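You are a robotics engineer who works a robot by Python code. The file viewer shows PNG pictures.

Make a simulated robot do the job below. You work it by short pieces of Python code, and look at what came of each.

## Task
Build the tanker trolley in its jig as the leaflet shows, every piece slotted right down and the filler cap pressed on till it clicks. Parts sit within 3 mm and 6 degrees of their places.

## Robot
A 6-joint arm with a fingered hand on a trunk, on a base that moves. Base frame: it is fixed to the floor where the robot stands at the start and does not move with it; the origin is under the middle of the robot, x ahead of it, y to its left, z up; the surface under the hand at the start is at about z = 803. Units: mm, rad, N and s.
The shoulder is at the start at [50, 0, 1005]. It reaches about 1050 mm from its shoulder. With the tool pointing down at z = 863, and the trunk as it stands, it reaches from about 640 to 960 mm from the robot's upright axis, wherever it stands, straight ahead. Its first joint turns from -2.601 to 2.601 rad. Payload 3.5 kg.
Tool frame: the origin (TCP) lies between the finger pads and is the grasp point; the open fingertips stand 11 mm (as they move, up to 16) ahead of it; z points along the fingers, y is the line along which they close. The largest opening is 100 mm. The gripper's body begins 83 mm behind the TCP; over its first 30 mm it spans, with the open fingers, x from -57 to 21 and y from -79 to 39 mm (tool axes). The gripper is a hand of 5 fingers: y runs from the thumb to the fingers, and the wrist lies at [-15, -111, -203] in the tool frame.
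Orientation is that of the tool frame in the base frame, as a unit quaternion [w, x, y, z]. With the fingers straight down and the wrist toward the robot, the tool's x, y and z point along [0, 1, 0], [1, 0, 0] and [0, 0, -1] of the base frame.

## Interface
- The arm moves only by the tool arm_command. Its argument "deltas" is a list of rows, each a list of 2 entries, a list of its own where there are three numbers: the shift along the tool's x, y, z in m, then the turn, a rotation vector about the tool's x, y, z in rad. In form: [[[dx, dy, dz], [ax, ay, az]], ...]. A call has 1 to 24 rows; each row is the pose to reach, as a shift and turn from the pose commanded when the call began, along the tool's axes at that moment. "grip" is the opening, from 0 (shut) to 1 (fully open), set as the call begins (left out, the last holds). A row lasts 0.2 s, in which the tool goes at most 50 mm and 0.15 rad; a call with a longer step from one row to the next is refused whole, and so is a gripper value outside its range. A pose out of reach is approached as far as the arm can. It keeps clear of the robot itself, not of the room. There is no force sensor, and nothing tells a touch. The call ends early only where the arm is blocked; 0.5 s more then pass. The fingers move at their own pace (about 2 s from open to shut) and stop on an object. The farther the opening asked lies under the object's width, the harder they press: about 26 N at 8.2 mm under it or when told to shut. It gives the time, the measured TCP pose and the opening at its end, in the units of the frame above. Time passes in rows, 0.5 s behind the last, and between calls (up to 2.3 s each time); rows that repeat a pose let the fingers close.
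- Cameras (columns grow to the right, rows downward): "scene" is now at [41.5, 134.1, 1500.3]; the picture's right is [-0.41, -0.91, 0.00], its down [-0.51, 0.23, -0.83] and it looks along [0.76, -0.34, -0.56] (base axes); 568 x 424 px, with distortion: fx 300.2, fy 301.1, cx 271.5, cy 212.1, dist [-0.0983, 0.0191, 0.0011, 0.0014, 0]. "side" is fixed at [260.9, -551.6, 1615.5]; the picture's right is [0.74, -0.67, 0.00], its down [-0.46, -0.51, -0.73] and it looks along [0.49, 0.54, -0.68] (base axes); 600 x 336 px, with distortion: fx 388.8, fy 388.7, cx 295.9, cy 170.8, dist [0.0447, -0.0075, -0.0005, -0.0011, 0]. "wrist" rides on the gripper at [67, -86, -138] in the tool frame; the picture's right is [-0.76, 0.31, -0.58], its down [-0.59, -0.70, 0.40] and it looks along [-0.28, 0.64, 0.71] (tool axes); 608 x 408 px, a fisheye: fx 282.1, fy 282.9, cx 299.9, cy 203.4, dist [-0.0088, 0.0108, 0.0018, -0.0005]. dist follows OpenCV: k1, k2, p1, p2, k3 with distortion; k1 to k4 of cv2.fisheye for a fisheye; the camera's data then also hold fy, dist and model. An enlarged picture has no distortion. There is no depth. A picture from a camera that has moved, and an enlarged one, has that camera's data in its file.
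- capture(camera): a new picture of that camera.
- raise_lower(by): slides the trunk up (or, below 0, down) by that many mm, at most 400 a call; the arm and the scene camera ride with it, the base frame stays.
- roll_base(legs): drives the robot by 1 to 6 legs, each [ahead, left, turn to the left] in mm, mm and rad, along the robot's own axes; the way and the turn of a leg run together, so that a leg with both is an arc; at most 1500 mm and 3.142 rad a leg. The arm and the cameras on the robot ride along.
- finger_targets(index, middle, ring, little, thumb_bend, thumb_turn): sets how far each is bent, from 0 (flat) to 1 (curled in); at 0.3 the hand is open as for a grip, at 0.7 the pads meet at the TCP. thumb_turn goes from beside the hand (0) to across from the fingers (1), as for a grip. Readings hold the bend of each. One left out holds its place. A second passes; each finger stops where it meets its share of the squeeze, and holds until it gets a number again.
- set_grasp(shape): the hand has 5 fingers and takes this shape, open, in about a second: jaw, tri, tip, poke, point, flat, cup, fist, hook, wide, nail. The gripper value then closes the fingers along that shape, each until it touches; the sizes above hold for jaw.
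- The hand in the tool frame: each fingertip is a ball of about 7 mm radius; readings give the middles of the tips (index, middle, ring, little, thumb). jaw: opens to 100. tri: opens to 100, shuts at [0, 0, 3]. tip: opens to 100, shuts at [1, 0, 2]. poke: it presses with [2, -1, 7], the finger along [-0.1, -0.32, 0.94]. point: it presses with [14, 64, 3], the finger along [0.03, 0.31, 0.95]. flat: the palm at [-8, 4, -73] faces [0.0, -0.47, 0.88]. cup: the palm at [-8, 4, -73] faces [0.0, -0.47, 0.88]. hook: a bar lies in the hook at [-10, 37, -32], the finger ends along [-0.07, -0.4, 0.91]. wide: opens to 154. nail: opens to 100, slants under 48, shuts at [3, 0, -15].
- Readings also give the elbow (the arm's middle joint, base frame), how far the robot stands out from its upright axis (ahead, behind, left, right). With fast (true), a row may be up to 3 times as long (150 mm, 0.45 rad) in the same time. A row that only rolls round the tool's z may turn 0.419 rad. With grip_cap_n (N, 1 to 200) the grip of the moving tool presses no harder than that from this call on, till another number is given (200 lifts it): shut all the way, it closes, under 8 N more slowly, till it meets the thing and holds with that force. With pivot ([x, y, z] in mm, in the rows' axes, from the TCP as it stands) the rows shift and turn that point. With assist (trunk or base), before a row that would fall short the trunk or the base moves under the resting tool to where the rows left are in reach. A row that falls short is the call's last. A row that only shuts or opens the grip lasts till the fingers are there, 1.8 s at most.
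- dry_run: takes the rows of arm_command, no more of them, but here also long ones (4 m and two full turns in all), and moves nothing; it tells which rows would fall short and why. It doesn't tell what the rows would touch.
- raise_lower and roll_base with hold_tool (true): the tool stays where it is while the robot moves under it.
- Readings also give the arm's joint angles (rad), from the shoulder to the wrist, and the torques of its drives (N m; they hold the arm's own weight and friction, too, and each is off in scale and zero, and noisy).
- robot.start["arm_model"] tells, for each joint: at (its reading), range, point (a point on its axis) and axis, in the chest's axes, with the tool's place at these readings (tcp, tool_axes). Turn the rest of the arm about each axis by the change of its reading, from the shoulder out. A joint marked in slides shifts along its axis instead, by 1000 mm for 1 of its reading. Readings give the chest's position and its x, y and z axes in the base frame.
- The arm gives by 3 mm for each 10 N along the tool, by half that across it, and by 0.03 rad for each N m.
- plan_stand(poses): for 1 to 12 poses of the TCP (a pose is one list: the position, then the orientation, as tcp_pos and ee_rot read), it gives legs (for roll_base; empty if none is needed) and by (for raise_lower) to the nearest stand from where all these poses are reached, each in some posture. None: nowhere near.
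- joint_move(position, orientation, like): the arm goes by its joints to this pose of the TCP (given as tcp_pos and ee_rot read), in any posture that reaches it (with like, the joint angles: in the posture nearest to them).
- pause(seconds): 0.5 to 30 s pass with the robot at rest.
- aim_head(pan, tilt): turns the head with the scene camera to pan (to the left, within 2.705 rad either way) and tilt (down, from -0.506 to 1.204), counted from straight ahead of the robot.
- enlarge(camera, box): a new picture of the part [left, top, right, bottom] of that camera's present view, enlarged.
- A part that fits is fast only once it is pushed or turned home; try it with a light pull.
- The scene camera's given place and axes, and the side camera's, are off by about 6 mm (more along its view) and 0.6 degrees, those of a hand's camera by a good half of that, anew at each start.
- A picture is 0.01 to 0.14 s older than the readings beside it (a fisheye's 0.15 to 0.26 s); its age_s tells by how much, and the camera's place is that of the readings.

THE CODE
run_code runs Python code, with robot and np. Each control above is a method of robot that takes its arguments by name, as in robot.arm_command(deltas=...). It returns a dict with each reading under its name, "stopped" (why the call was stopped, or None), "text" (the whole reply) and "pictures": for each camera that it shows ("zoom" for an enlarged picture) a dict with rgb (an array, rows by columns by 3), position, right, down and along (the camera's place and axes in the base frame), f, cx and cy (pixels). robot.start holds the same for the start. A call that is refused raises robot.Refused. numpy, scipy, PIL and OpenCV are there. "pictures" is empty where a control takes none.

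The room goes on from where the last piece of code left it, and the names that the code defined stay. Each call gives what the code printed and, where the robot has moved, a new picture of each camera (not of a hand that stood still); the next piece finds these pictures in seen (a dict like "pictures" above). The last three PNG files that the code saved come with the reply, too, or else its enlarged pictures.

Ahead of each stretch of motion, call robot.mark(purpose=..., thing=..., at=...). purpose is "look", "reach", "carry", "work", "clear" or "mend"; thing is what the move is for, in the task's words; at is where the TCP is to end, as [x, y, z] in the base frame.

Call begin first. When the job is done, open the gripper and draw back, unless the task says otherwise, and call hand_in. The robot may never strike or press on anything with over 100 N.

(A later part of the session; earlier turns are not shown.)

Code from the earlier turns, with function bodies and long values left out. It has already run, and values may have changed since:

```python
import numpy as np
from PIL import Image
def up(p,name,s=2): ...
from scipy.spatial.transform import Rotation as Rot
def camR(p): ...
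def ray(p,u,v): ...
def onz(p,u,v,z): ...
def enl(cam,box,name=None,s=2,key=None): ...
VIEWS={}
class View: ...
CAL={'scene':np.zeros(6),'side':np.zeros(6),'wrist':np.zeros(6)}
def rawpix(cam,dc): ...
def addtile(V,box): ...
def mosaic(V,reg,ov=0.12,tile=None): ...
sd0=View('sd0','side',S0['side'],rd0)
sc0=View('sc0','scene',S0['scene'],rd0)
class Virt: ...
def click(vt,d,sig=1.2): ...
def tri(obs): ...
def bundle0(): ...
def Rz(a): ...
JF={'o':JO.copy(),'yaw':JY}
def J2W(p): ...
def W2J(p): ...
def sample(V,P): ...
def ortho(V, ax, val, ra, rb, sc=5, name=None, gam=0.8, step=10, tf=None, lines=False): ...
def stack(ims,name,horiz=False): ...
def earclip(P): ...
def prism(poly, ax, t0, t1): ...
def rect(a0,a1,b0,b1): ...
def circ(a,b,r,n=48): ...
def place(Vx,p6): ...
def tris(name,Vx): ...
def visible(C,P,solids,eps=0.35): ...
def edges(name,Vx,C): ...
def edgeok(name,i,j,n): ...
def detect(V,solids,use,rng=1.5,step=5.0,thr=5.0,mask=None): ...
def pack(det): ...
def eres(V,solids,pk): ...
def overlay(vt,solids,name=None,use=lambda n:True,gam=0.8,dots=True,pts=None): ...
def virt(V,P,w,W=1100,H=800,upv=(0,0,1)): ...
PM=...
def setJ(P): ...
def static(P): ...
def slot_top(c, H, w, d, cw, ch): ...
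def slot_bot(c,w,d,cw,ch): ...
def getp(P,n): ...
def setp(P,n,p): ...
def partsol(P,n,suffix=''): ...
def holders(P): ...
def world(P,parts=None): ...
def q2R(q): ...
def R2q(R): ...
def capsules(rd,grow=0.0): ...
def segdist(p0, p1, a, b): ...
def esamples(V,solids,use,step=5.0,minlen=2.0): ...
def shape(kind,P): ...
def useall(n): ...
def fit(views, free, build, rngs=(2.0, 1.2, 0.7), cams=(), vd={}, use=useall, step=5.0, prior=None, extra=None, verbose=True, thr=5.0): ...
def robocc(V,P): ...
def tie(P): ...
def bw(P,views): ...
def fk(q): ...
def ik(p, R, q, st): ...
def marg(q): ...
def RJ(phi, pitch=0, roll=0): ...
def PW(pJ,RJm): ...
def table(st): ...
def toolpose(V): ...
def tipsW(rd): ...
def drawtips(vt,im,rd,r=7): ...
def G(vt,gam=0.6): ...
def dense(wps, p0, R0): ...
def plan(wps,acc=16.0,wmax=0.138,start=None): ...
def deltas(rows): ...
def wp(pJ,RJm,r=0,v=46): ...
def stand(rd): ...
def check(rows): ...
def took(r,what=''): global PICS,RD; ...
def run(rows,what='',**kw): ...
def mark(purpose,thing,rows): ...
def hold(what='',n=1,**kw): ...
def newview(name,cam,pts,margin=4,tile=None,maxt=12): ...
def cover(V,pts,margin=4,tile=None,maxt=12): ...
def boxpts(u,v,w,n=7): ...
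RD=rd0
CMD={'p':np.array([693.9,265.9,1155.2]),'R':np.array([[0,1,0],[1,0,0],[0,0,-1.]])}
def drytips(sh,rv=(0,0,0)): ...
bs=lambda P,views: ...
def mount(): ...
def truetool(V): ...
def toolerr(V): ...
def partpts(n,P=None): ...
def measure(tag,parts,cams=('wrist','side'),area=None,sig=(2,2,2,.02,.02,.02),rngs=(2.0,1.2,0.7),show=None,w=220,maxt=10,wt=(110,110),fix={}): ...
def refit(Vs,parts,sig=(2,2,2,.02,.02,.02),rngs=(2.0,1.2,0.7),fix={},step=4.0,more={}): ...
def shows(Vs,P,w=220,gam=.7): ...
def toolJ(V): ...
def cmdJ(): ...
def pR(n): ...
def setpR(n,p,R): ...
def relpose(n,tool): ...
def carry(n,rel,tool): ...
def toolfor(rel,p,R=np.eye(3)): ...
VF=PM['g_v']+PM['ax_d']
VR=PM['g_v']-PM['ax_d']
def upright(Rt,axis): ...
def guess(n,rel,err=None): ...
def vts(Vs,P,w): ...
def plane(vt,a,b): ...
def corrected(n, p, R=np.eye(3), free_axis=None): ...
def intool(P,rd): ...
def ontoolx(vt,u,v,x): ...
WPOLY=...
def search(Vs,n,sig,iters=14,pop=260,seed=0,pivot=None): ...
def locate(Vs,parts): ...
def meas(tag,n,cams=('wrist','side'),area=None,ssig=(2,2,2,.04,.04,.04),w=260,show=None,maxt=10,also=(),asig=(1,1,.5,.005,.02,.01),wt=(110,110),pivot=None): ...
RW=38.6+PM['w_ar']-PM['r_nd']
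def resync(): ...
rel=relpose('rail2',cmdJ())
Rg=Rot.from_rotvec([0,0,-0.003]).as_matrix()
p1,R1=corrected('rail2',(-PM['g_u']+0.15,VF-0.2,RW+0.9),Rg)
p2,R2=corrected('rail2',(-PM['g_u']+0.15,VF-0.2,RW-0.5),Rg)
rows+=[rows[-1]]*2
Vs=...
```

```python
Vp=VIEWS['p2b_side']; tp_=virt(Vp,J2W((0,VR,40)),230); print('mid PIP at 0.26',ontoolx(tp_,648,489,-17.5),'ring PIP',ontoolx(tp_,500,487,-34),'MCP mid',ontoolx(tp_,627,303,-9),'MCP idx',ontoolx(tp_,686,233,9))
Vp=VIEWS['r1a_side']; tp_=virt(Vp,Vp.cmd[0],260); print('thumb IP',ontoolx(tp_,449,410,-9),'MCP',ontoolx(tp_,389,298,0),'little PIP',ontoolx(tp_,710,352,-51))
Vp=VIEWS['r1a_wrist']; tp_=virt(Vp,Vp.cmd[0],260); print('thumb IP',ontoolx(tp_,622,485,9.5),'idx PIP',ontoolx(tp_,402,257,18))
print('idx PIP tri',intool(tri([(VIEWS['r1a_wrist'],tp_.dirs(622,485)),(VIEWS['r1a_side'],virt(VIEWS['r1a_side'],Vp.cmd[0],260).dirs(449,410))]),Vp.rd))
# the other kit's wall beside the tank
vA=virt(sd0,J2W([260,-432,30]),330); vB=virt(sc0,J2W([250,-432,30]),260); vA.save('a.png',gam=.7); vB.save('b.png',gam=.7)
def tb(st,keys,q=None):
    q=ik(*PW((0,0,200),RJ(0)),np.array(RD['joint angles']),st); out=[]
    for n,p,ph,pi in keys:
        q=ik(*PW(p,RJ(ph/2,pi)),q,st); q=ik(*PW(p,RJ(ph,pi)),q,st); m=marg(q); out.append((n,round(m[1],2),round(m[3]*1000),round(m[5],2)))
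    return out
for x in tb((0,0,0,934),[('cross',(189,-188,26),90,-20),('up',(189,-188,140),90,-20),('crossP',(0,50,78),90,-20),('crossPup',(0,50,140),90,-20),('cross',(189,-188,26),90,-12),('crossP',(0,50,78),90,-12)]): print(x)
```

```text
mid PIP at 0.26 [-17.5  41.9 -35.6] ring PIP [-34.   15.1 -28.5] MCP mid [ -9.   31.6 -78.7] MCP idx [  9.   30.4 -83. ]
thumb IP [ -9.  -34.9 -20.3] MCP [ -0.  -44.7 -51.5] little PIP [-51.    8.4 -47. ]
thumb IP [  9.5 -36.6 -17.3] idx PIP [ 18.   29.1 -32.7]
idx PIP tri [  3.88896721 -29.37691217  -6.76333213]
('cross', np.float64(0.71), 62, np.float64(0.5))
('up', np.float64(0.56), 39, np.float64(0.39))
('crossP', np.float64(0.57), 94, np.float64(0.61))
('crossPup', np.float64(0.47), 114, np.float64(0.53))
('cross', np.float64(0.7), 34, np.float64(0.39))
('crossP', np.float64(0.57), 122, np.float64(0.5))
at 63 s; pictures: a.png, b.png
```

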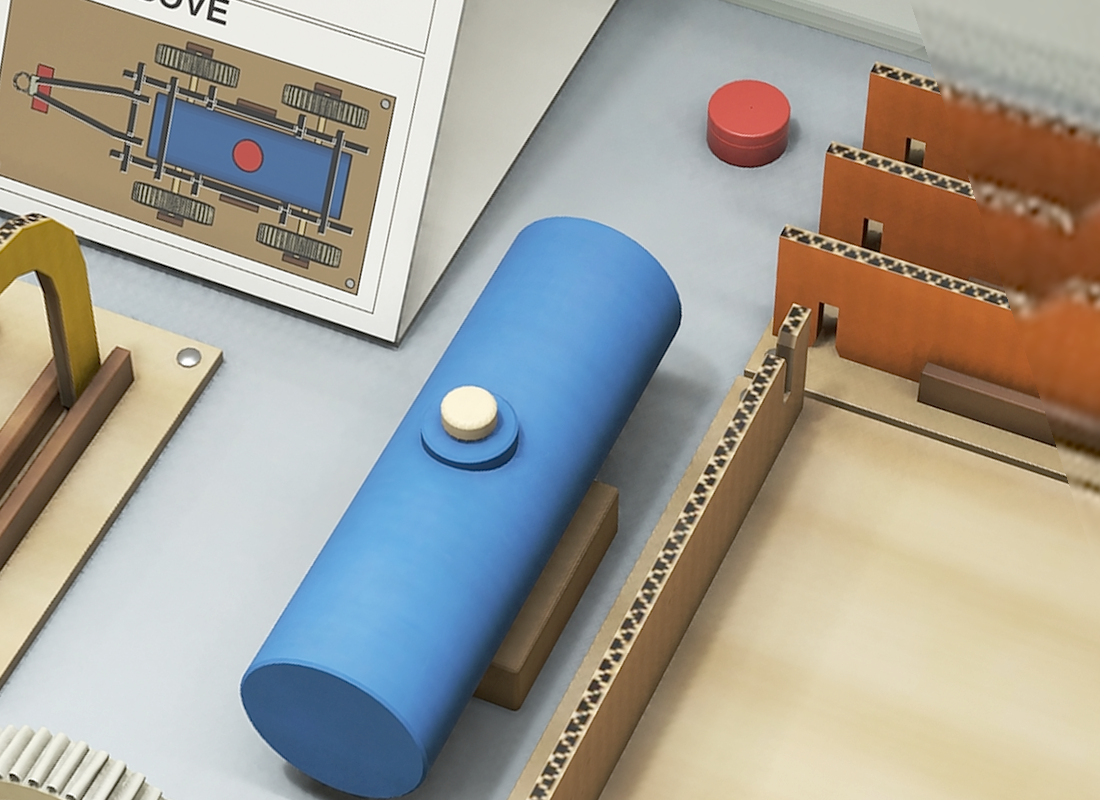

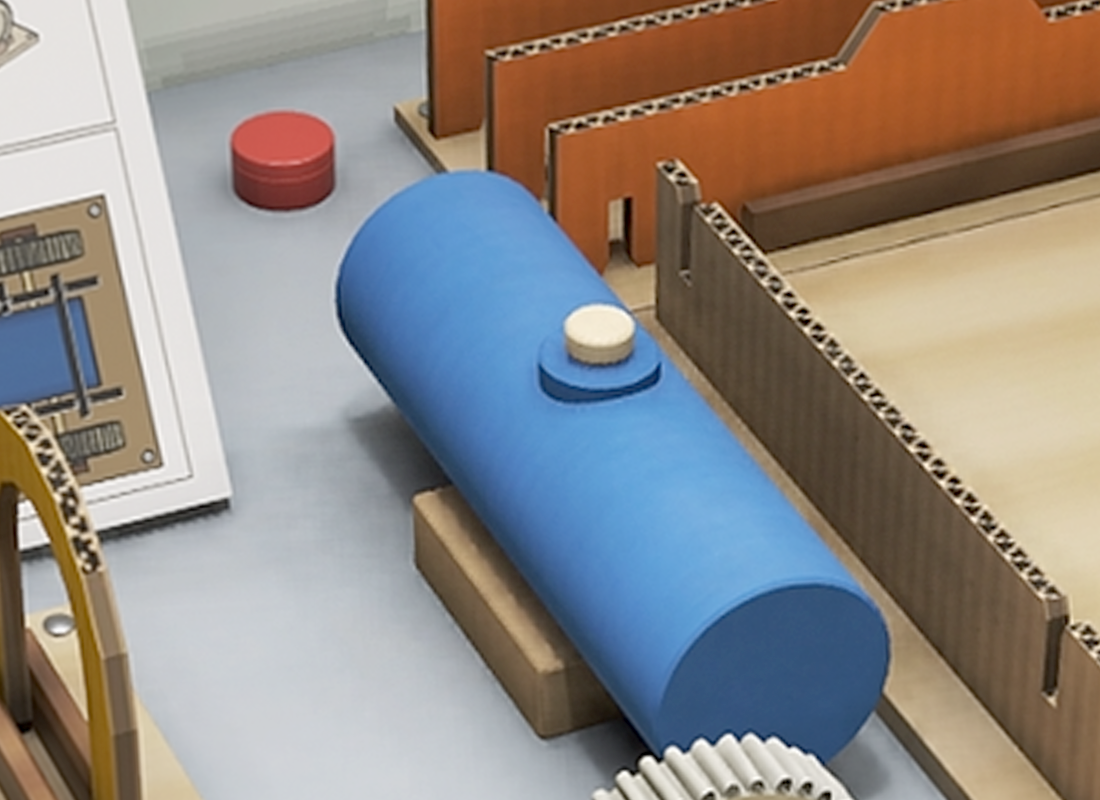

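```python
p0,R0=cmdJ(); RX=RJ(90,-14)
RX=Rot.from_rotvec([np.radians(3),0,0]).as_matrix()@RX; print(RX.round(2))
gx=np.array([PM['cross.u'],PM['cross.v']-1.5,24.3])
rows=plan([wp(p0+[0,0,55],R0,r=24,v=28),wp((60,-120,135),RJ(42,-16),r=50),wp([gx[0],gx[1],118],RX)]); rows+=[rows[-1]]*2; check(rows)
print([W2J(p).round(0).tolist() for p,R in rows]); print(robot.dry_run(deltas=deltas(rows))['text'][:200])
mark('clear','second side rail',rows[1][0]); hold('open',grip=0.19)
mark('reach','cross piece',rows); run(rows,'above cross')
Vs=meas('x0','rail2',cams=('scene','side'),ssig=(1.5,.7,.5,.003,.02,.015),show=J2W((0,-50,50)),w=280,also=('rail1','ws1','ws2'),asig=(1,.7,.3,.003,.02,.01))
V=newview('x0h','scene',boxpts((150,200),(-260,-120),(60,220)))
vt=virt(V,J2W((185,-185,120)),240); Image.fromarray(drawtips(vt,overlay(vt,world(PM),use=useall,gam=.7),RD)).save('c.png')
```

```text
[[-0.97  0.    0.24]
 [ 0.01  1.    0.05]
 [-0.24  0.05 -0.97]]
rows 17 joint margins [2.297 0.45  0.01  2.13  0.327 1.306]
[[-37.0, -56.0, 68.0], [-37.0, -56.0, 91.0], [-28.0, -62.0, 115.0], [-11.0, -73.0, 121.0], [10.0, -87.0, 125.0], [32.0, -101.0, 129.0], [56.0, -116.0, 131.0], [76.0, -128.0, 131.0], [95.0, -139.0, 130.0], [116.0, -150.0, 128.0], [136.0, -161.0, 125.0], [157.0, -173.0, 122.0], [175.0, -182.0, 120.0], [185.0, -188.0, 118.0], [189.0, -190.0, 118.0], [189.0, -190.0, 118.0], [189.0, -190.0, 118.0]]
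every row is in reach
fingertips at the last pose, as now bent (base frame): [[825.0, -70.0, 925.0], [842.0, -74.0, 930.0], [839.0, -105.0, 988.0], [846.0, -104.0, 997.0], [832.0, -88.0, 927.0]]
open t 64.4 stopped None | J [-37.1 -56.8  60.2] err [-0.1 -1.  -0.3] [-0.0025 -0.0011  0.0039] grip 19.6 chest z 934.0
   tips [[8.9, 17.2, 4.4], [-9.2, 15.9, 3.7], [-23.7, -17.5, -42.5], [-33.0, -16.0, -53.2], [0.0, -17.3, 3.0]] 
   torq [0.26, 14.39, -0.54, 8.18, -0.33, 0.71, 0.1] q [-0.246, 1.855, 0.0, 0.007, -0.4, -1.258, 0.091]
above cross t 68.6 stopped None | J [ 188.1 -188.9  118.6] err [-0.7  0.8  0.6] [-0.0037  0.0014 -0.0041] grip 19.6 chest z 933.0
   tips [[8.9, 17.2, 4.4], [-9.2, 15.9, 3.7], [-23.2, -17.1, -41.2], [-33.1, -15.8, -48.2], [0.0, -17.3, 3.0]] 
   torq [0.06, 22.18, -0.55, 7.05, 0.9, 0.11, 0.1] q [0.265, 1.817, 0.0, 0.307, 0.731, -1.681, -1.693]
search [np.float64(0.767), np.float64(0.767), np.float64(0.767), np.float64(0.766)] [ 0.447  0.629  0.141 -0.001  0.004  0.008]
x0_scene n 2398 med|r| 0.45 in 0.86 d [ 0.131  -0.754  -0.5054  0.0002  0.0001  0.0002]
x0_side n 609 med|r| 0.37 in 0.87 d [ 0.0084 -0.0123 -0.0052  0.     -0.      0.    ]
rail2 [-35.2   -0.2   23.77] [ 0.0006 -0.002  -0.007 ] sd [0.2, 0.08, 0.14, 0.002, 0.0038, 0.002] [310, 101]
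rail1 [35.8  -0.13 23.95] [-0.0011  0.0012 -0.0025] sd [0.13, 0.07, 0.11, 0.0016, 0.0022, 0.0017] [391, 108]
ws1 [-0.21  0.23 38.74] [ 0.     -0.0001 -0.0006] sd [0.12, 0.09, 0.13, 0.0, 0.0012, 0.0013] [190, 80]
ws2 [   0.63 -118.98   38.61] [ 0.     -0.0004 -0.0007] sd [0.3, 0.1, 0.26, 0.0, 0.0014, 0.0014] [191, 0]
at 69 s; pictures: scene, wrist, side, a.png, b.png, c.png
```

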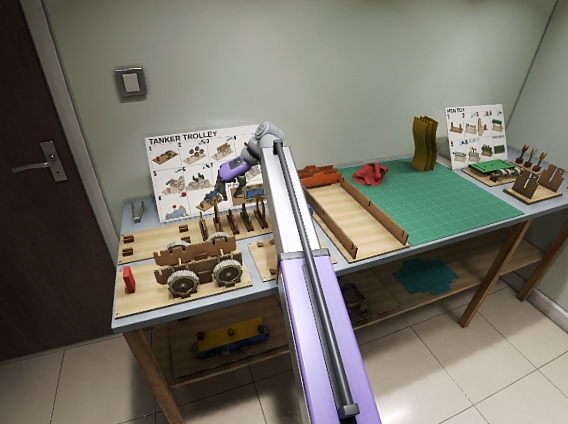

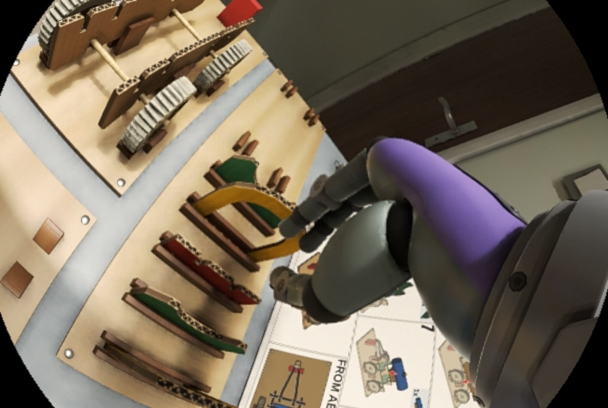

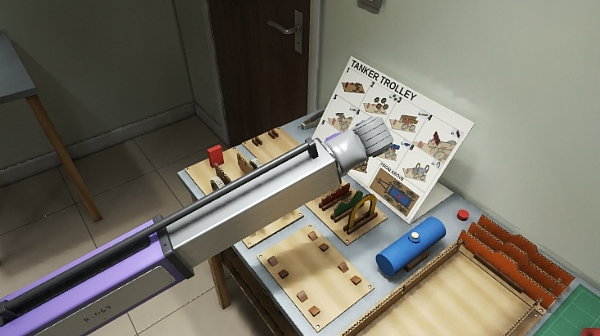

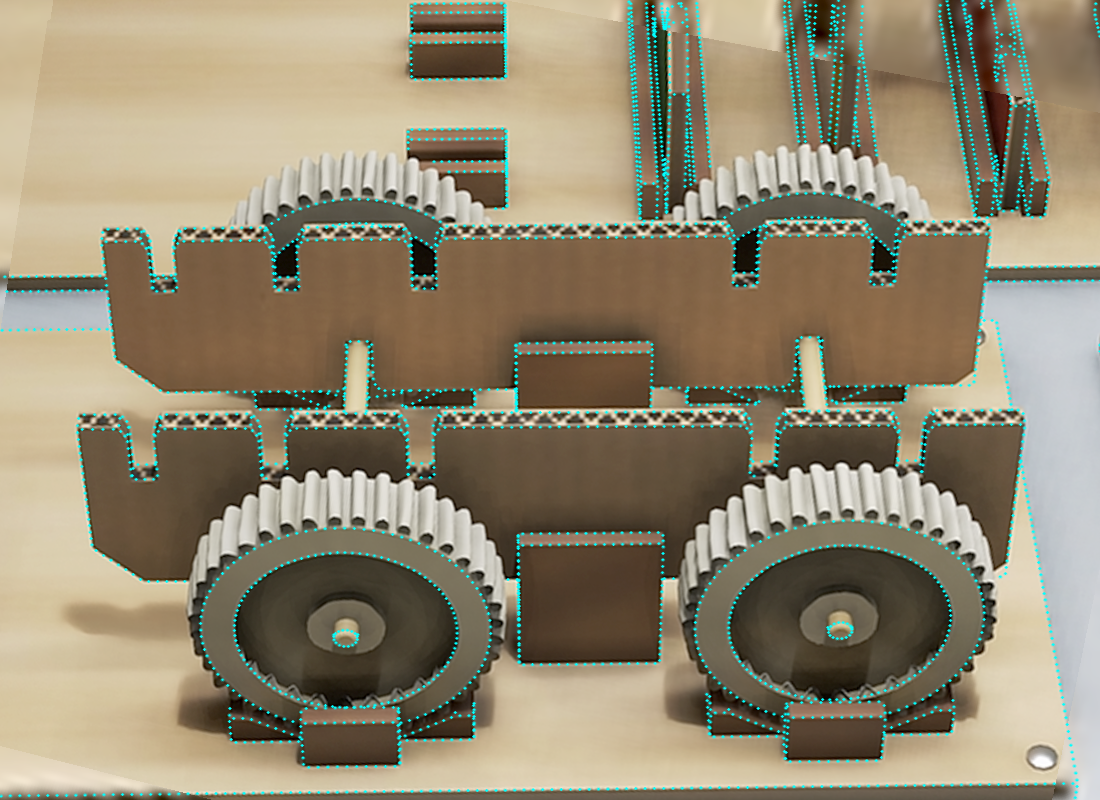

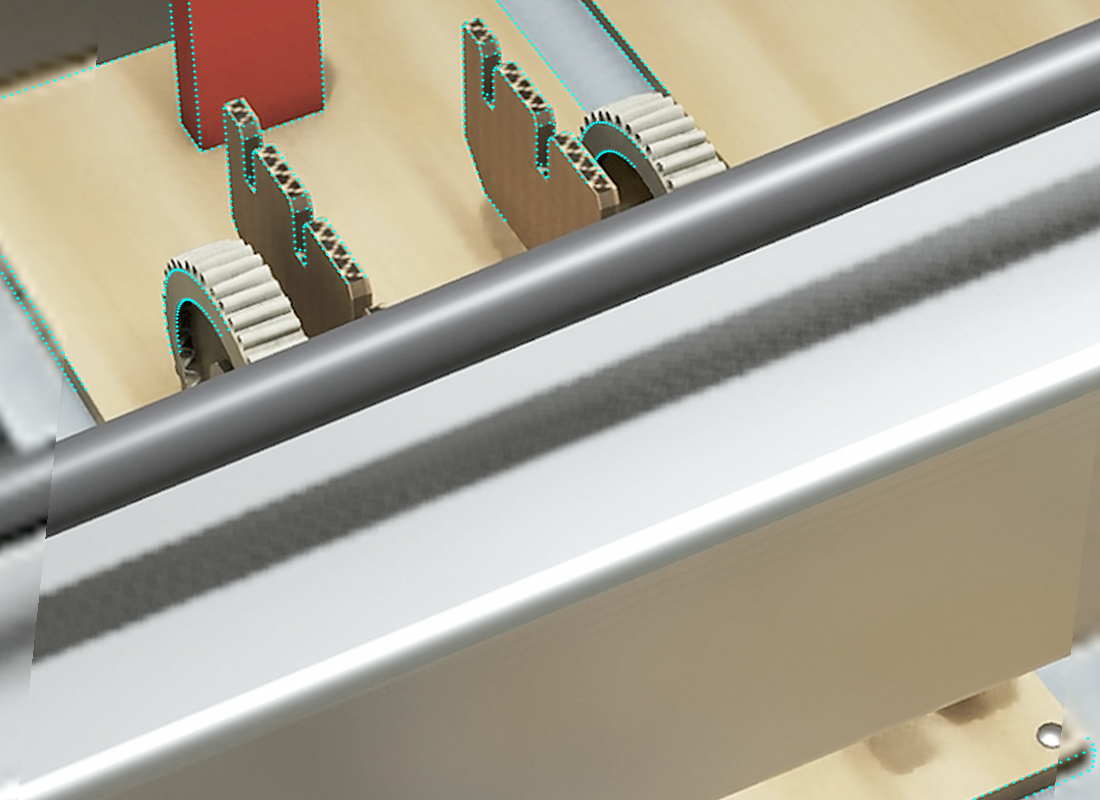

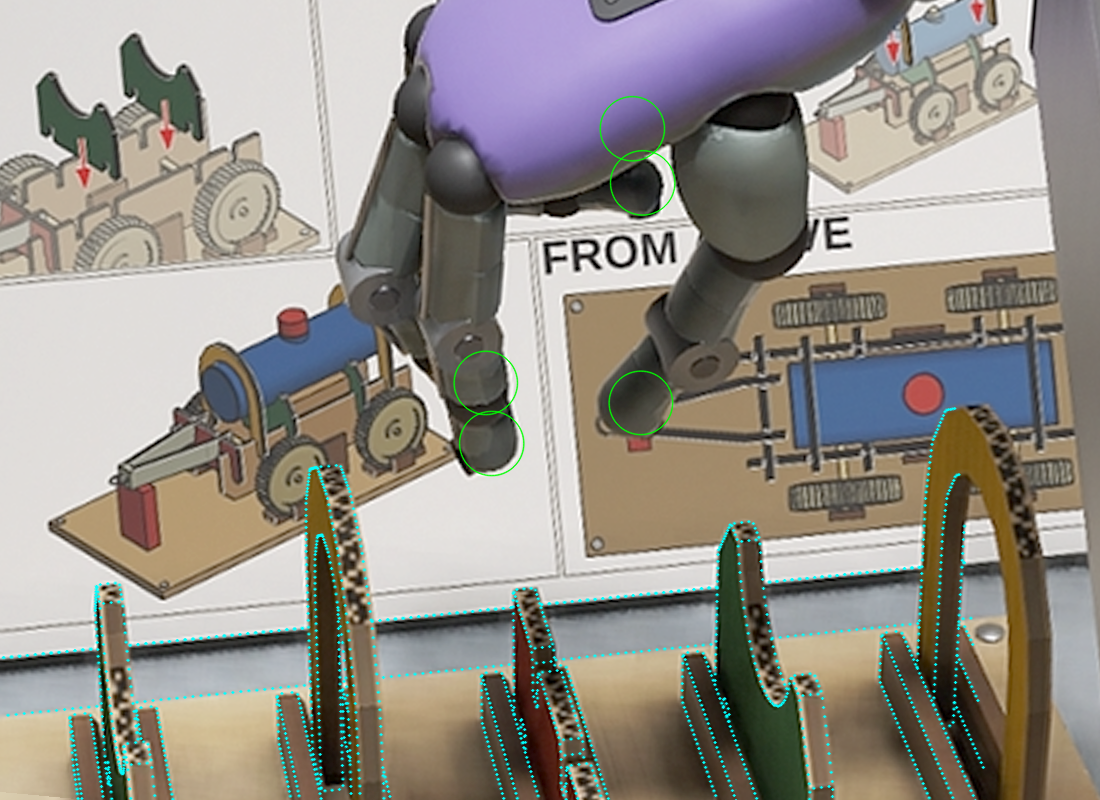

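```python
pc,Rc=np.array(RD['tcp_pos']),q2R(RD['ee_rot'])
for nm,(u,v),xs in(('midPIP out',(338,262),(-2,-9,-17)),('midMCP out',(394,105),(-9,)),('ringMCP',(405,40),(-27,)),('mid hub',(383,297),(-1,)),('idx hub',(470,345),(17,)),('thumb IP out',(738,365),(8,)),('thumb out',(807,180),(0,)),('ring low',(560,216),(-25,))):
    for x in xs:
        P=vt.onplane(u,v,pc+Rc[:,0]*x,Rc[:,0]); print(nm,x,intool(P,RD).round(1),W2J(P).round(1))
print('hoop1 face',PM['hoop1.v']-PM['t']/2)
WOPEN=[[(258,285),(285,265),(305,265),(296,245),(276,228),(305,190),(330,175),(380,137),(608,180),(608,408),(470,408),(470,350),(440,315),(410,280),(345,322),(305,325),(270,305)]]
wx=newview('x0_wrist','wrist',np.r_[boxpts((137,240),(-290,-80),(0,60)),boxpts((-40,90),(-200,50),(0,60))],tile=(100,100),maxt=14); wx.poly=WOPEN
locate([wx],[]); refit([wx],[]); vt2=virt(wx,J2W((140,-170,30)),360); overlay(vt2,world(PM),'a.png',use=useall);
```

```text
midPIP out -2 [ -2.   52.  -41.2] [ 180.4 -138.9  161.5]
midPIP out -9 [ -9.   50.8 -34.6] [ 188.7 -139.9  156.8]
midPIP out -17 [-17.   49.4 -27.1] [ 198.3 -141.1  151.4]
midMCP out -9 [ -9.   41.5 -78.3] [ 178.2 -151.2  198.6]
ringMCP -27 [-27.   37.  -80.5] [ 195.1 -156.1  204.9]
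mid hub -1 [ -1.   41.9 -31.4] [ 181.7 -148.4  151.3]
idx hub 17 [ 17.   25.9 -33.5] [ 163.7 -164.2  148.2]
thumb IP out 8 [  8.  -35.6 -15.1] [ 176.6 -225.   129.5]
thumb out 0 [  0.  -46.5 -61.1] [ 173.2 -238.2  175.5]
ring low -25 [-25.   -0.2 -30.6] [ 205.  -190.9  154.3]
hoop1 face -140.95414288328698
x0_wrist n 3037 med|r| 0.77 in 0.68 d [ 0.6085 -3.7308  0.9375  0.0004 -0.0018 -0.0007]
true tool [ 186.44 -185.14  118.95] minus cmd [-2.36  4.46  0.95] [-0.0027  0.0012 -0.0027]
at 69 s; pictures: a.png
```

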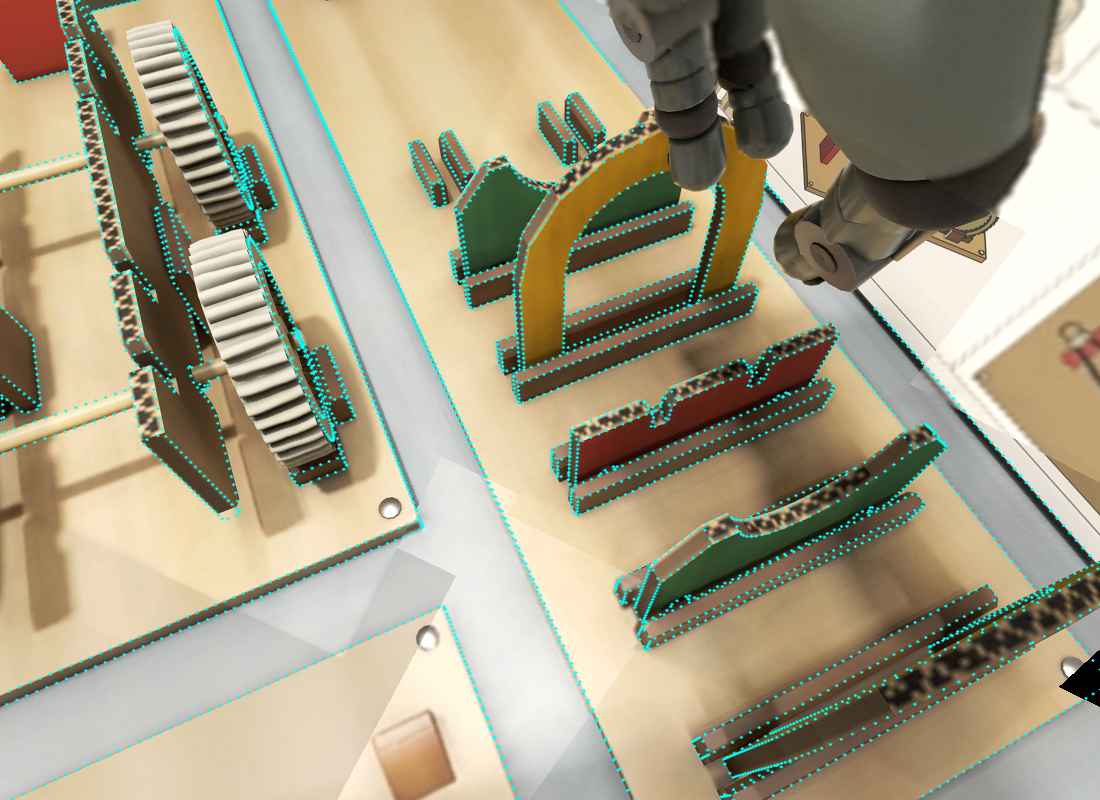

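```python
WV=[VIEWS[k] for k in('w0','w1','g1_wrist','p1_wrist','p2_wrist','r1c_wrist','r1d_wrist','r1e_wrist','r2a_wrist','r2b_wrist','r2c_wrist','r2d_wrist','r2e_wrist','x0_wrist')]
def regress(WV,ref='cmd'):
    A=[];b=[]
    for V in WV:
        p,R=truetool(V); Rj=Rz(JF['yaw']); r=V.cmd[0] if ref=='cmd' else np.array(V.rd['tcp_pos']); e=(p-r)@Rj; Rt=Rj.T@R
        A.append(np.c_[np.eye(3),Rt]); b.append(e)
    A=np.vstack(A); b=np.concatenate(b); x=np.linalg.solve(A.T@A+np.diag([.01,.01,.01,.01,.01,.3]),A.T@b); res=(b-A@x).reshape(-1,3)
    print(ref,'world',x[:3].round(2),'tool',x[3:].round(2),'rms',res.std(0).round(2)); return x,res
for V in WV:
    p,R=truetool(V); Rj=Rz(JF['yaw']); print('%10s'%V.name,W2J(p).round(0),'-cmd',((p-V.cmd[0])@Rj).round(1),'-read',((p-V.rd['tcp_pos'])@Rj).round(1),toolerr(V)[1].round(4))
x,res=regress(WV,'cmd'); x,res=regress(WV,'read'); print(res.round(1))
```

```text
w0 [ 23. 147. 342.] -cmd [ 0.7  0.6 -1.7] -read [ 1.4 -1.   0.1] [-0.0002  0.001  -0.0003]
        w1 [  13. -265.   81.] -cmd [0.  0.7 1.1] -read [-0.6  0.   1.2] [-0.0026  0.0016  0.004 ]
  g1_wrist [   8. -268.   38.] -cmd [-1.1  0.7  1.9] -read [-1.3  1.   2.1] [-0.0029  0.0022  0.0041]
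  p1_wrist [ 7. -4. 59.] -cmd [-2.2 -0.7  1.6] -read [-1.6 -0.1  1.1] [ 0.0001 -0.0015 -0.0016]
  p2_wrist [   7. -118.   48.] -cmd [-0.9  0.2  1.6] -read [-1.6  0.2  1.5] [-0.0013  0.0057 -0.0036]
 r1c_wrist [153.  59.  36.] -cmd [-0.4  0.2  0.8] -read [0.3 0.4 1.2] [-0.001  -0.0034 -0.0046]
 r1d_wrist [ 39. -54. 112.] -cmd [0.2 0.5 2.3] -read [0.7 1.9 2.9] [0.0015 0.0019 0.0007]
 r1e_wrist [ 39. -54.  85.] -cmd [0.5 0.6 2.8] -read [ 0.3 -0.8  1.5] [ 0.0033  0.0004 -0.0001]
 r2a_wrist [217.  59.  36.] -cmd [-2.   0.4  1.4] -read [-0.8  0.8  1.1] [ 0.001  -0.0022  0.0028]
 r2b_wrist [217.  59.  36.] -cmd [-1.8  0.2  1.7] -read [-1.2  0.6  1.9] [ 0.0016 -0.0024  0.0027]
 r2c_wrist [-32. -55. 118.] -cmd [ 0.3 -0.3  1.8] -read [ 0.7 -2.   1.3] [-0.0011 -0.0048  0.0021]
 r2d_wrist [-34. -54.  84.] -cmd [1.5 0.8 2.1] -read [0.9 0.4 1.8] [-0.0023 -0.0029  0.0005]
 r2e_wrist [-35. -56.  64.] -cmd [1.5 0.2 1.9] -read [1.5 0.3 1.8] [-0.0005 -0.0043  0.0001]
  x0_wrist [ 186. -185.  119.] -cmd [-2.4  4.5  0.9] -read [-1.7  3.7  0.4] [-0.0027  0.0012 -0.0027]
cmd world [-1.25  1.23  2.33] tool [-0.4   1.34  0.95] rms [1.16 0.7  1.02]
read world [-0.87  1.15  1.7 ] tool [-0.76  1.21  0.38] rms [0.86 1.02 0.7 ]
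[[ 1.  -1.5 -1.2]
 [ 1.   0.1 -0.1]
 [ 0.4  1.   0.8]
 [-0.   0.  -0.3]
 [-0.3  0.4  0.2]
 [-0.1  0.  -0.1]
 [ 0.4  1.5  1.6]
 [ 0.  -1.1  0.2]
 [-1.2  0.5 -0.5]
 [-1.5  0.3  0.4]
 [ 0.4 -2.3 -0.2]
 [ 0.4 -0.1  0.2]
 [ 1.1 -0.2  0.2]
 [-1.6  1.3 -1.2]]
at 69 s; pictures: none, as the robot has not moved
```

```python
sW=Rz(JF['yaw'])@np.array([-1.0,1.2,1.4]); bT=np.array([-0.6,1.25,0.0])
PM['jx']-=sW[0]; PM['jy']-=sW[1]; PM['jz']-=sW[2]; setJ(PM)
CAL['side'][:3]-=sd0.R@sW; CAL['scene'][:3]-=sc0.R@sW; CAL['wrist'][:3]+=mount()[0]@bT
for V in VIEWS.values():
    if V.cam=='wrist': V.d[:3]+=-V.R@sW-mount()[0]@bT
x,res=regress(WV,'cmd'); print(toolerr(wx),cmdJ()[0])
RX=Rot.from_rotvec([np.radians(7),0,0]).as_matrix()@RJ(90,-14)
g=np.array([PM['cross.u']+0.5,PM['cross.v']-1.2-1.5,25.8])
rows=plan([wp(g+[0,-5,72],RX,r=8,v=16),wp(g+[0,-4,30],RX,r=6,v=16),wp(g+[0,-1,16],RX,r=4,v=10),wp(g,RX,v=8)],acc=10); rows+=[rows[-1]]; check(rows)
print([W2J(p).round(0).tolist() for p,R in rows])
mark('reach','cross piece',rows); run(rows,'at cross')
WP=WPOLY; WPOLY=WOPEN
Vs=meas('x1','cross',cams=('wrist','scene'),area=boxpts((137,240),(-250,-130),(0,90)),ssig=(.5,.5,.3,.02,.005,.005),show=J2W((189,-180,45)),w=200,also=('hoop1','sad2'),asig=(1,1,.2,.03,.003,.01)); WPOLY=WP
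```

```text
cmd world [-0.26  0.04  0.95] tool [0.2  0.09 0.97] rms [1.16 0.7  1.02]
(array([-1.94441827,  2.02434062, -0.6594259 ]), array([-0.0026713 ,  0.00117375, -0.00274524])) [ 187.79745528 -188.40873903  119.4       ]
rows 10 joint margins [2.272 0.601 0.025 2.061 0.329 1.22 ]
[[188.0, -190.0, 115.0], [189.0, -194.0, 103.0], [189.0, -196.0, 87.0], [189.0, -195.0, 72.0], [189.0, -195.0, 57.0], [189.0, -193.0, 47.0], [189.0, -192.0, 38.0], [189.0, -191.0, 30.0], [189.0, -191.0, 26.0], [189.0, -191.0, 26.0]]
at cross t 70.7 stopped None | J [ 189.  -190.7   25.6] err [-0.3  0.1 -0.2] [-0.0012  0.0001 -0.0014] grip 19.6 chest z 932.9
   tips [[8.9, 17.2, 4.4], [-9.2, 15.9, 3.7], [-23.2, -17.1, -41.2], [-33.1, -15.8, -48.2], [0.0, -17.3, 3.0]] 
   torq [0.43, 21.88, -0.44, 3.17, 1.07, 0.13, 0.07] q [0.286, 1.686, 0.0, 0.293, 0.798, -1.602, -1.782]
search [np.float64(0.653), np.float64(0.652), np.float64(0.652), np.float64(0.652)] [-0.181 -0.111  0.485  0.002  0.003  0.001]
x1_wrist n 1306 med|r| 0.5 in 0.83 d [ 2.7555 -3.077  -1.4039 -0.0011 -0.0002 -0.0016]
x1_scene n 1777 med|r| 0.45 in 0.83 d [ 0.2097 -0.5735 -0.7126  0.0002  0.0001  0.    ]
cross [ 188.5  -188.05   -2.03] [ 0.012  -0.0001  0.0007] sd [0.13, 0.22, 0.17, 0.0059, 0.0042, 0.0029] [60, 108]
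hoop1 [ 188.64 -138.37   -2.98] [-0.0001 -0.0008 -0.0036] sd [0.1, 0.11, 0.12, 0.0017, 0.0021, 0.0015] [89, 200]
sad2 [ 188.93 -237.94   -2.86] [-0.0029  0.0002 -0.0021] sd [0.13, 0.12, 0.11, 0.0026, 0.0022, 0.0011] [123, 60]
true tool [ 187.76 -188.49   30.85] minus cmd [-1.54  2.32  5.05] [-0.0011  0.0008 -0.0021]
at 71 s; pictures: scene, wrist, side, a.png, b.png
```

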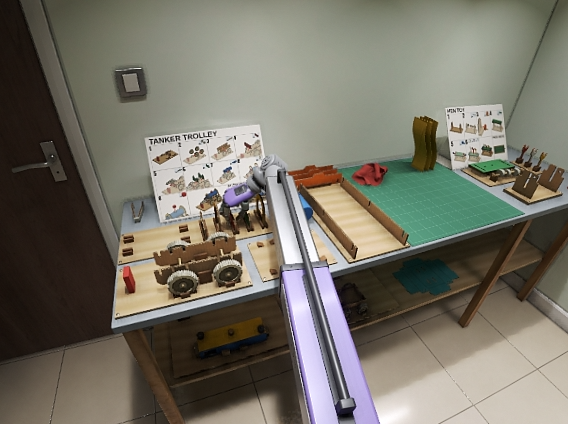

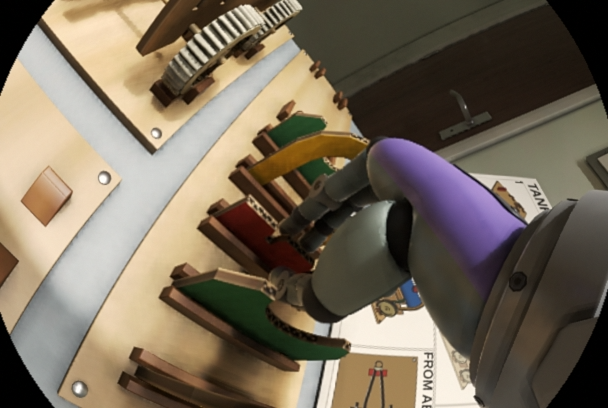

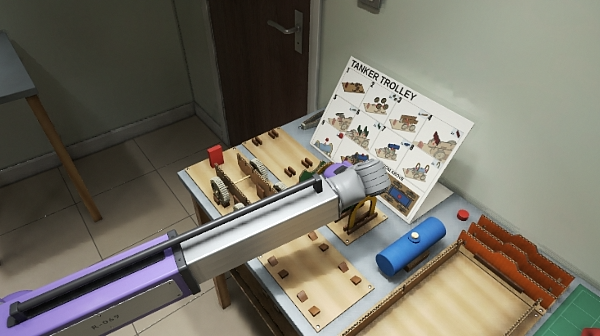

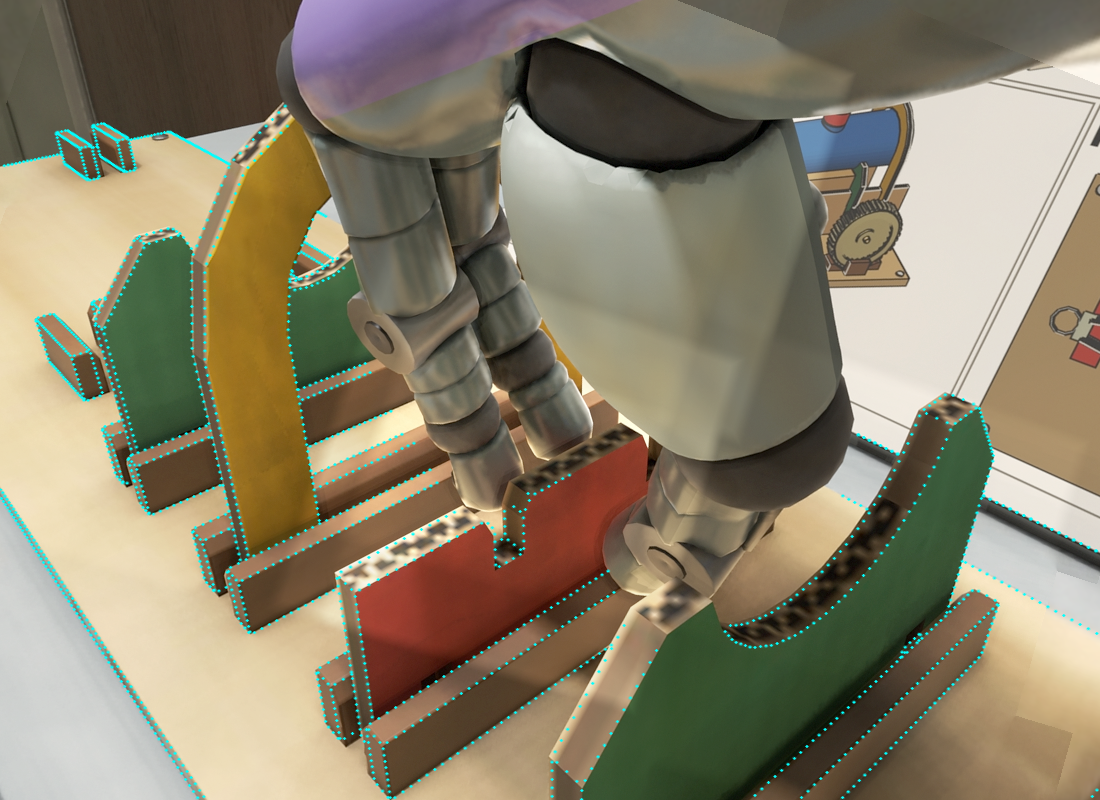

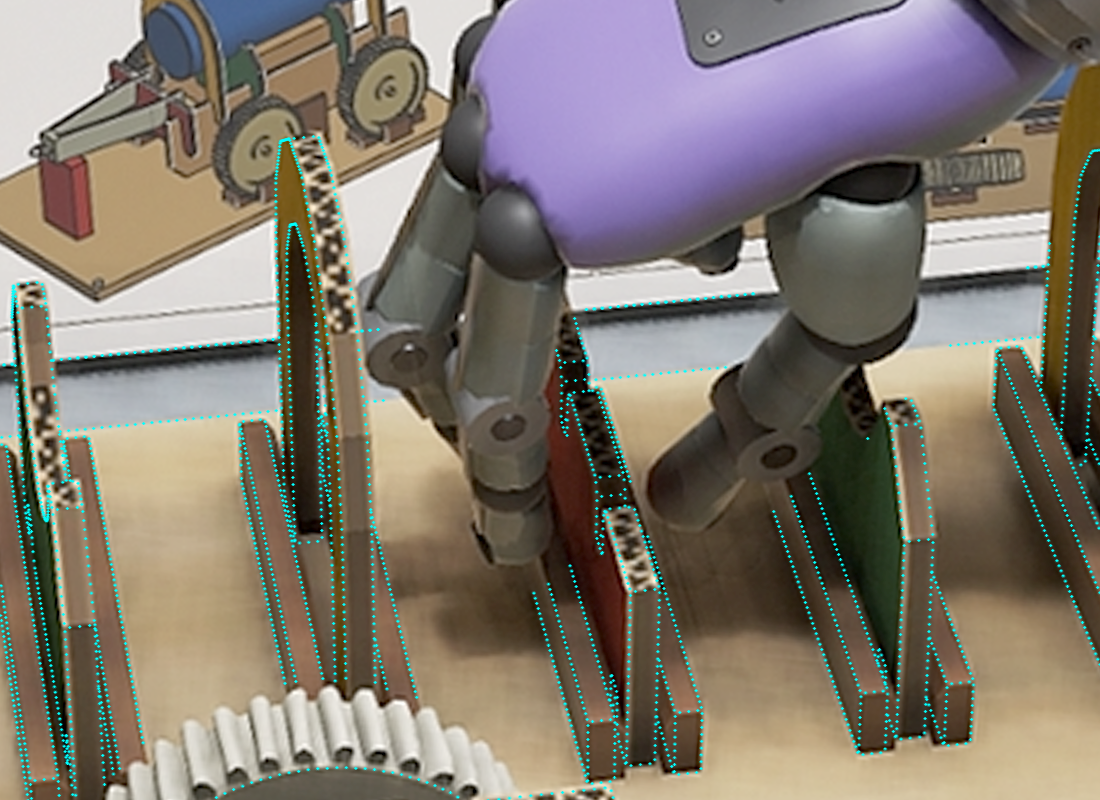

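```python
mark('reach','cross piece',CMD['p']); hold('close',n=2,grip=0.0,grip_cap_n=12); print(RD['bend'])
Vs=meas('x2','cross',cams=('wrist','scene'),area=boxpts((137,240),(-250,-130),(0,90)),ssig=(1,2,.7,.1,.02,.04),show=J2W((189,-180,35)),w=180)
print(relpose('cross',toolJ(Vs[0])))
```

```text
close t 72.3 stopped None | J [ 189.  -190.7   26.1] err [-0.3  0.1  0.3] [-0.0012  0.0001 -0.0014] grip 3.8 chest z 932.9
   tips [[10.0, 9.2, 3.6], [-8.5, 9.4, 3.6], [-23.2, -17.1, -41.2], [-33.1, -15.8, -48.2], [-0.4, -12.0, 2.6]] 
   torq [0.33, 21.77, -0.45, 3.12, 1.03, 0.06, 0.09] q [0.286, 1.688, 0.0, 0.293, 0.798, -1.602, -1.782]
[0.68, 0.69, 0.94, 0.96, 0.68, 1.0]
search [np.float64(0.707), np.float64(0.707), np.float64(0.706), np.float64(0.706)] [-0.278 -1.633  0.227  0.065  0.009  0.007]
x2_wrist n 1290 med|r| 0.5 in 0.83 d [-0.5788 -1.9583  1.2189 -0.0009 -0.0001 -0.0016]
x2_scene n 1741 med|r| 0.43 in 0.85 d [ 0.1628 -0.6034 -0.7325  0.0002  0.0001  0.0001]
cross [ 188.17 -188.22   -2.  ] [0.084  0.0085 0.0046] sd [0.14, 0.23, 0.21, 0.0055, 0.0049, 0.0035] [44, 94]
true tool [ 187.65 -188.17   26.81] minus cmd [-1.65  2.64  1.01] [-0.0016  0.0004 -0.0021]
(array([ 6.39973358, -3.51879031, 27.87417342]), array([[-0.96815571,  0.01500485, -0.24989873],
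       [ 0.00602512,  0.99930964,  0.03665981],
       [ 0.25027628,  0.03398673, -0.96757774]]))
at 72 s; pictures: scene, wrist, side, a.png, b.png
```

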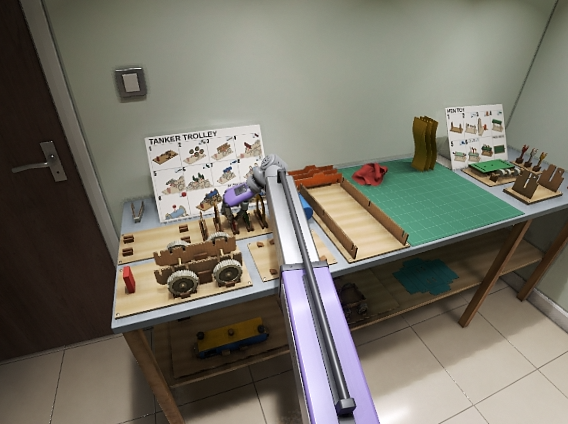

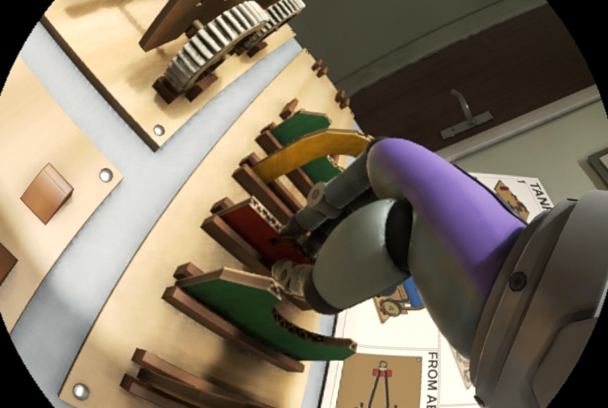

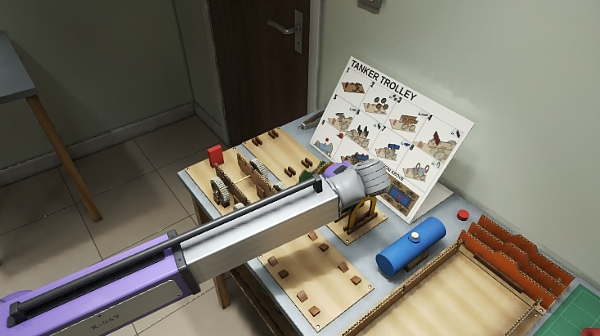

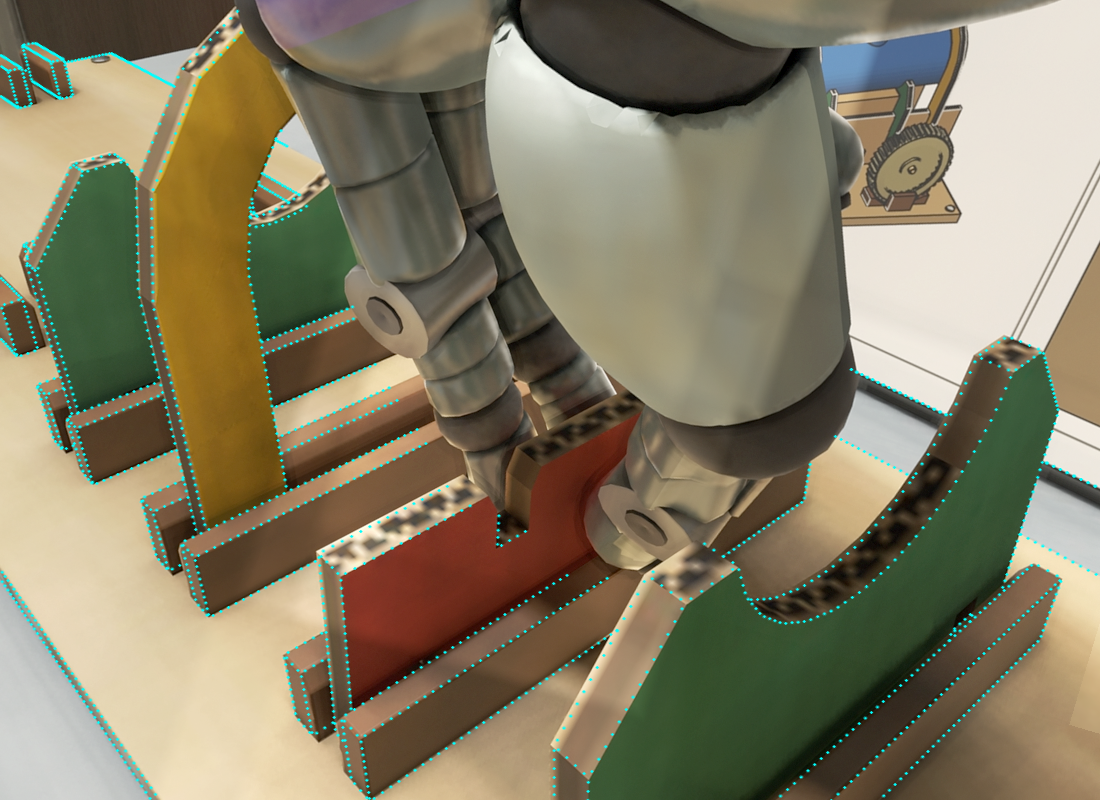

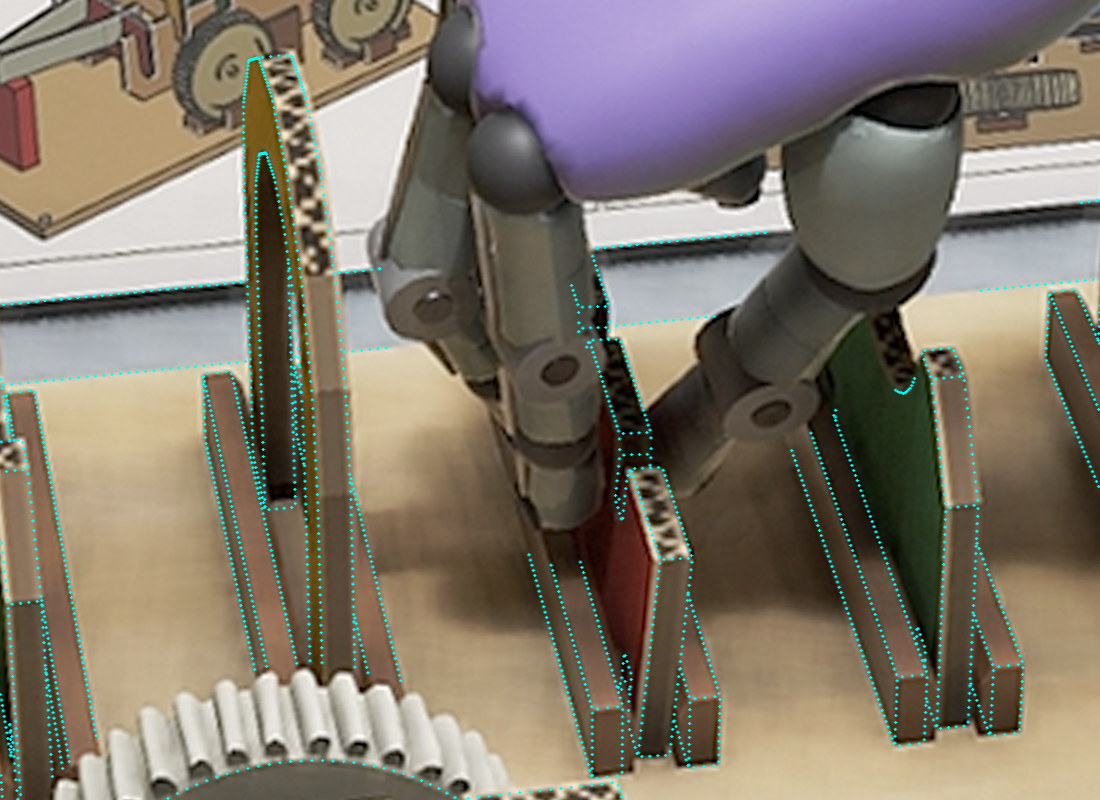

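```python
PM['x_h']=39.8; PM['cross.w']-=0.8
rel=relpose('cross',cmdJ()); p0,R0=cmdJ()
def slotpos(vloc):
    out=[]
    for n in('rail2','rail1'):
        p,R=pR(n); out.append(p+R@np.array([0,vloc,PM['r_h']-6]))
    return np.array(out)
sp=slotpos(PM['r_s0']); print(sp)
c=sp.mean(0); pt,Rt=corrected('cross',(c[0],c[1],84))
rows=[(CMD['p'],CMD['R'])]+plan([wp(p0+[0,-2,20],R0,r=8,v=14),wp(p0+[0,-3,114],R0,r=30,v=26),wp(pt+[0,0,26],Rt,r=24,v=42),wp(pt,Rt,v=16)],acc=12); rows+=[rows[-1]]*2; check(rows)
print([(W2J(p)+(Rz(JF['yaw']).T@R)@rel[0]).round(0).tolist() for p,R in rows])
mark('carry','cross piece',rows); run(rows,'above front slots')
carry('cross',rel,cmdJ())
Vs=meas('x3','cross',cams=('wrist','scene','side'),area=boxpts((-60,60),(-30,150),(0,76)),ssig=(2,2,1.5,.06,.03,.06),w=170,maxt=10)
print(relpose('cross',toolJ(Vs[0])))
```

```text
[[-34.94928821  49.40352827  69.91805371]
 [ 35.98279614  49.55634396  70.0097694 ]]
rows 18 joint margins [2.274 0.493 0.022 2.058 0.317 1.22 ]
[[188.0, -188.0, -3.0], [188.0, -189.0, 3.0], [188.0, -190.0, 18.0], [188.0, -190.0, 42.0], [188.0, -191.0, 67.0], [187.0, -190.0, 93.0], [171.0, -169.0, 111.0], [146.0, -137.0, 111.0], [121.0, -105.0, 111.0], [96.0, -73.0, 111.0], [71.0, -41.0, 110.0], [46.0, -8.0, 110.0], [22.0, 22.0, 110.0], [5.0, 44.0, 105.0], [1.0, 49.0, 90.0], [1.0, 49.0, 84.0], [1.0, 49.0, 84.0], [1.0, 49.0, 84.0]]
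above front slots t 74.2 stopped None | J [ 181.4 -184.6  128.5] err [ 180.1 -233.9   15.7] [0.0828 0.0085 0.0032] grip 3.9 chest z 932.9
   tips [[7.6, 8.3, 1.8], [-10.3, 6.9, 2.8], [-23.1, -21.0, -55.1], [-32.0, -16.5, -63.2], [0.2, -8.8, 1.4]] 
   torq [0.68, 21.05, -0.44, 7.04, 1.12, 0.11, 0.09] q [0.279, 1.819, 0.0, 0.304, 0.803, -1.689, -1.682]
search [np.float64(0.206), np.float64(0.206), np.float64(0.206), np.float64(0.204)] [-3.947 -2.706 -2.449  0.015  0.015  0.003]
x3_wrist n 1370 med|r| 0.92 in 0.71 d [-1.3094 -3.3619 -0.1713  0.0027 -0.0024  0.0024]
x3_scene n 1654 med|r| 0.4 in 0.9 d [-0.1318 -0.4499 -0.5737  0.     -0.0002  0.0001]
x3_side n 841 med|r| 0.41 in 0.85 d [-0.0002 -0.0243  0.0131  0.      0.      0.    ]
cross [-3.84 46.87 81.63] [0.0006 0.006  0.0001] sd [0.14, 0.16, 0.17, 0.0051, 0.0044, 0.0036] [16, 42, 77]
true tool [ 180.26 -182.32  129.24] minus cmd [ 178.87 -231.62   16.52] [0.0803 0.0044 0.0024]
(array([197.13997509, 221.60814452,  26.69945555]), array([[-0.96778746,  0.03080653, -0.24987674],
       [ 0.00125301,  0.99306278,  0.11757866],
       [ 0.25176548,  0.11347806, -0.96111231]]))
at 74 s; pictures: scene, wrist, side, a.png, b.png, c.png
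```

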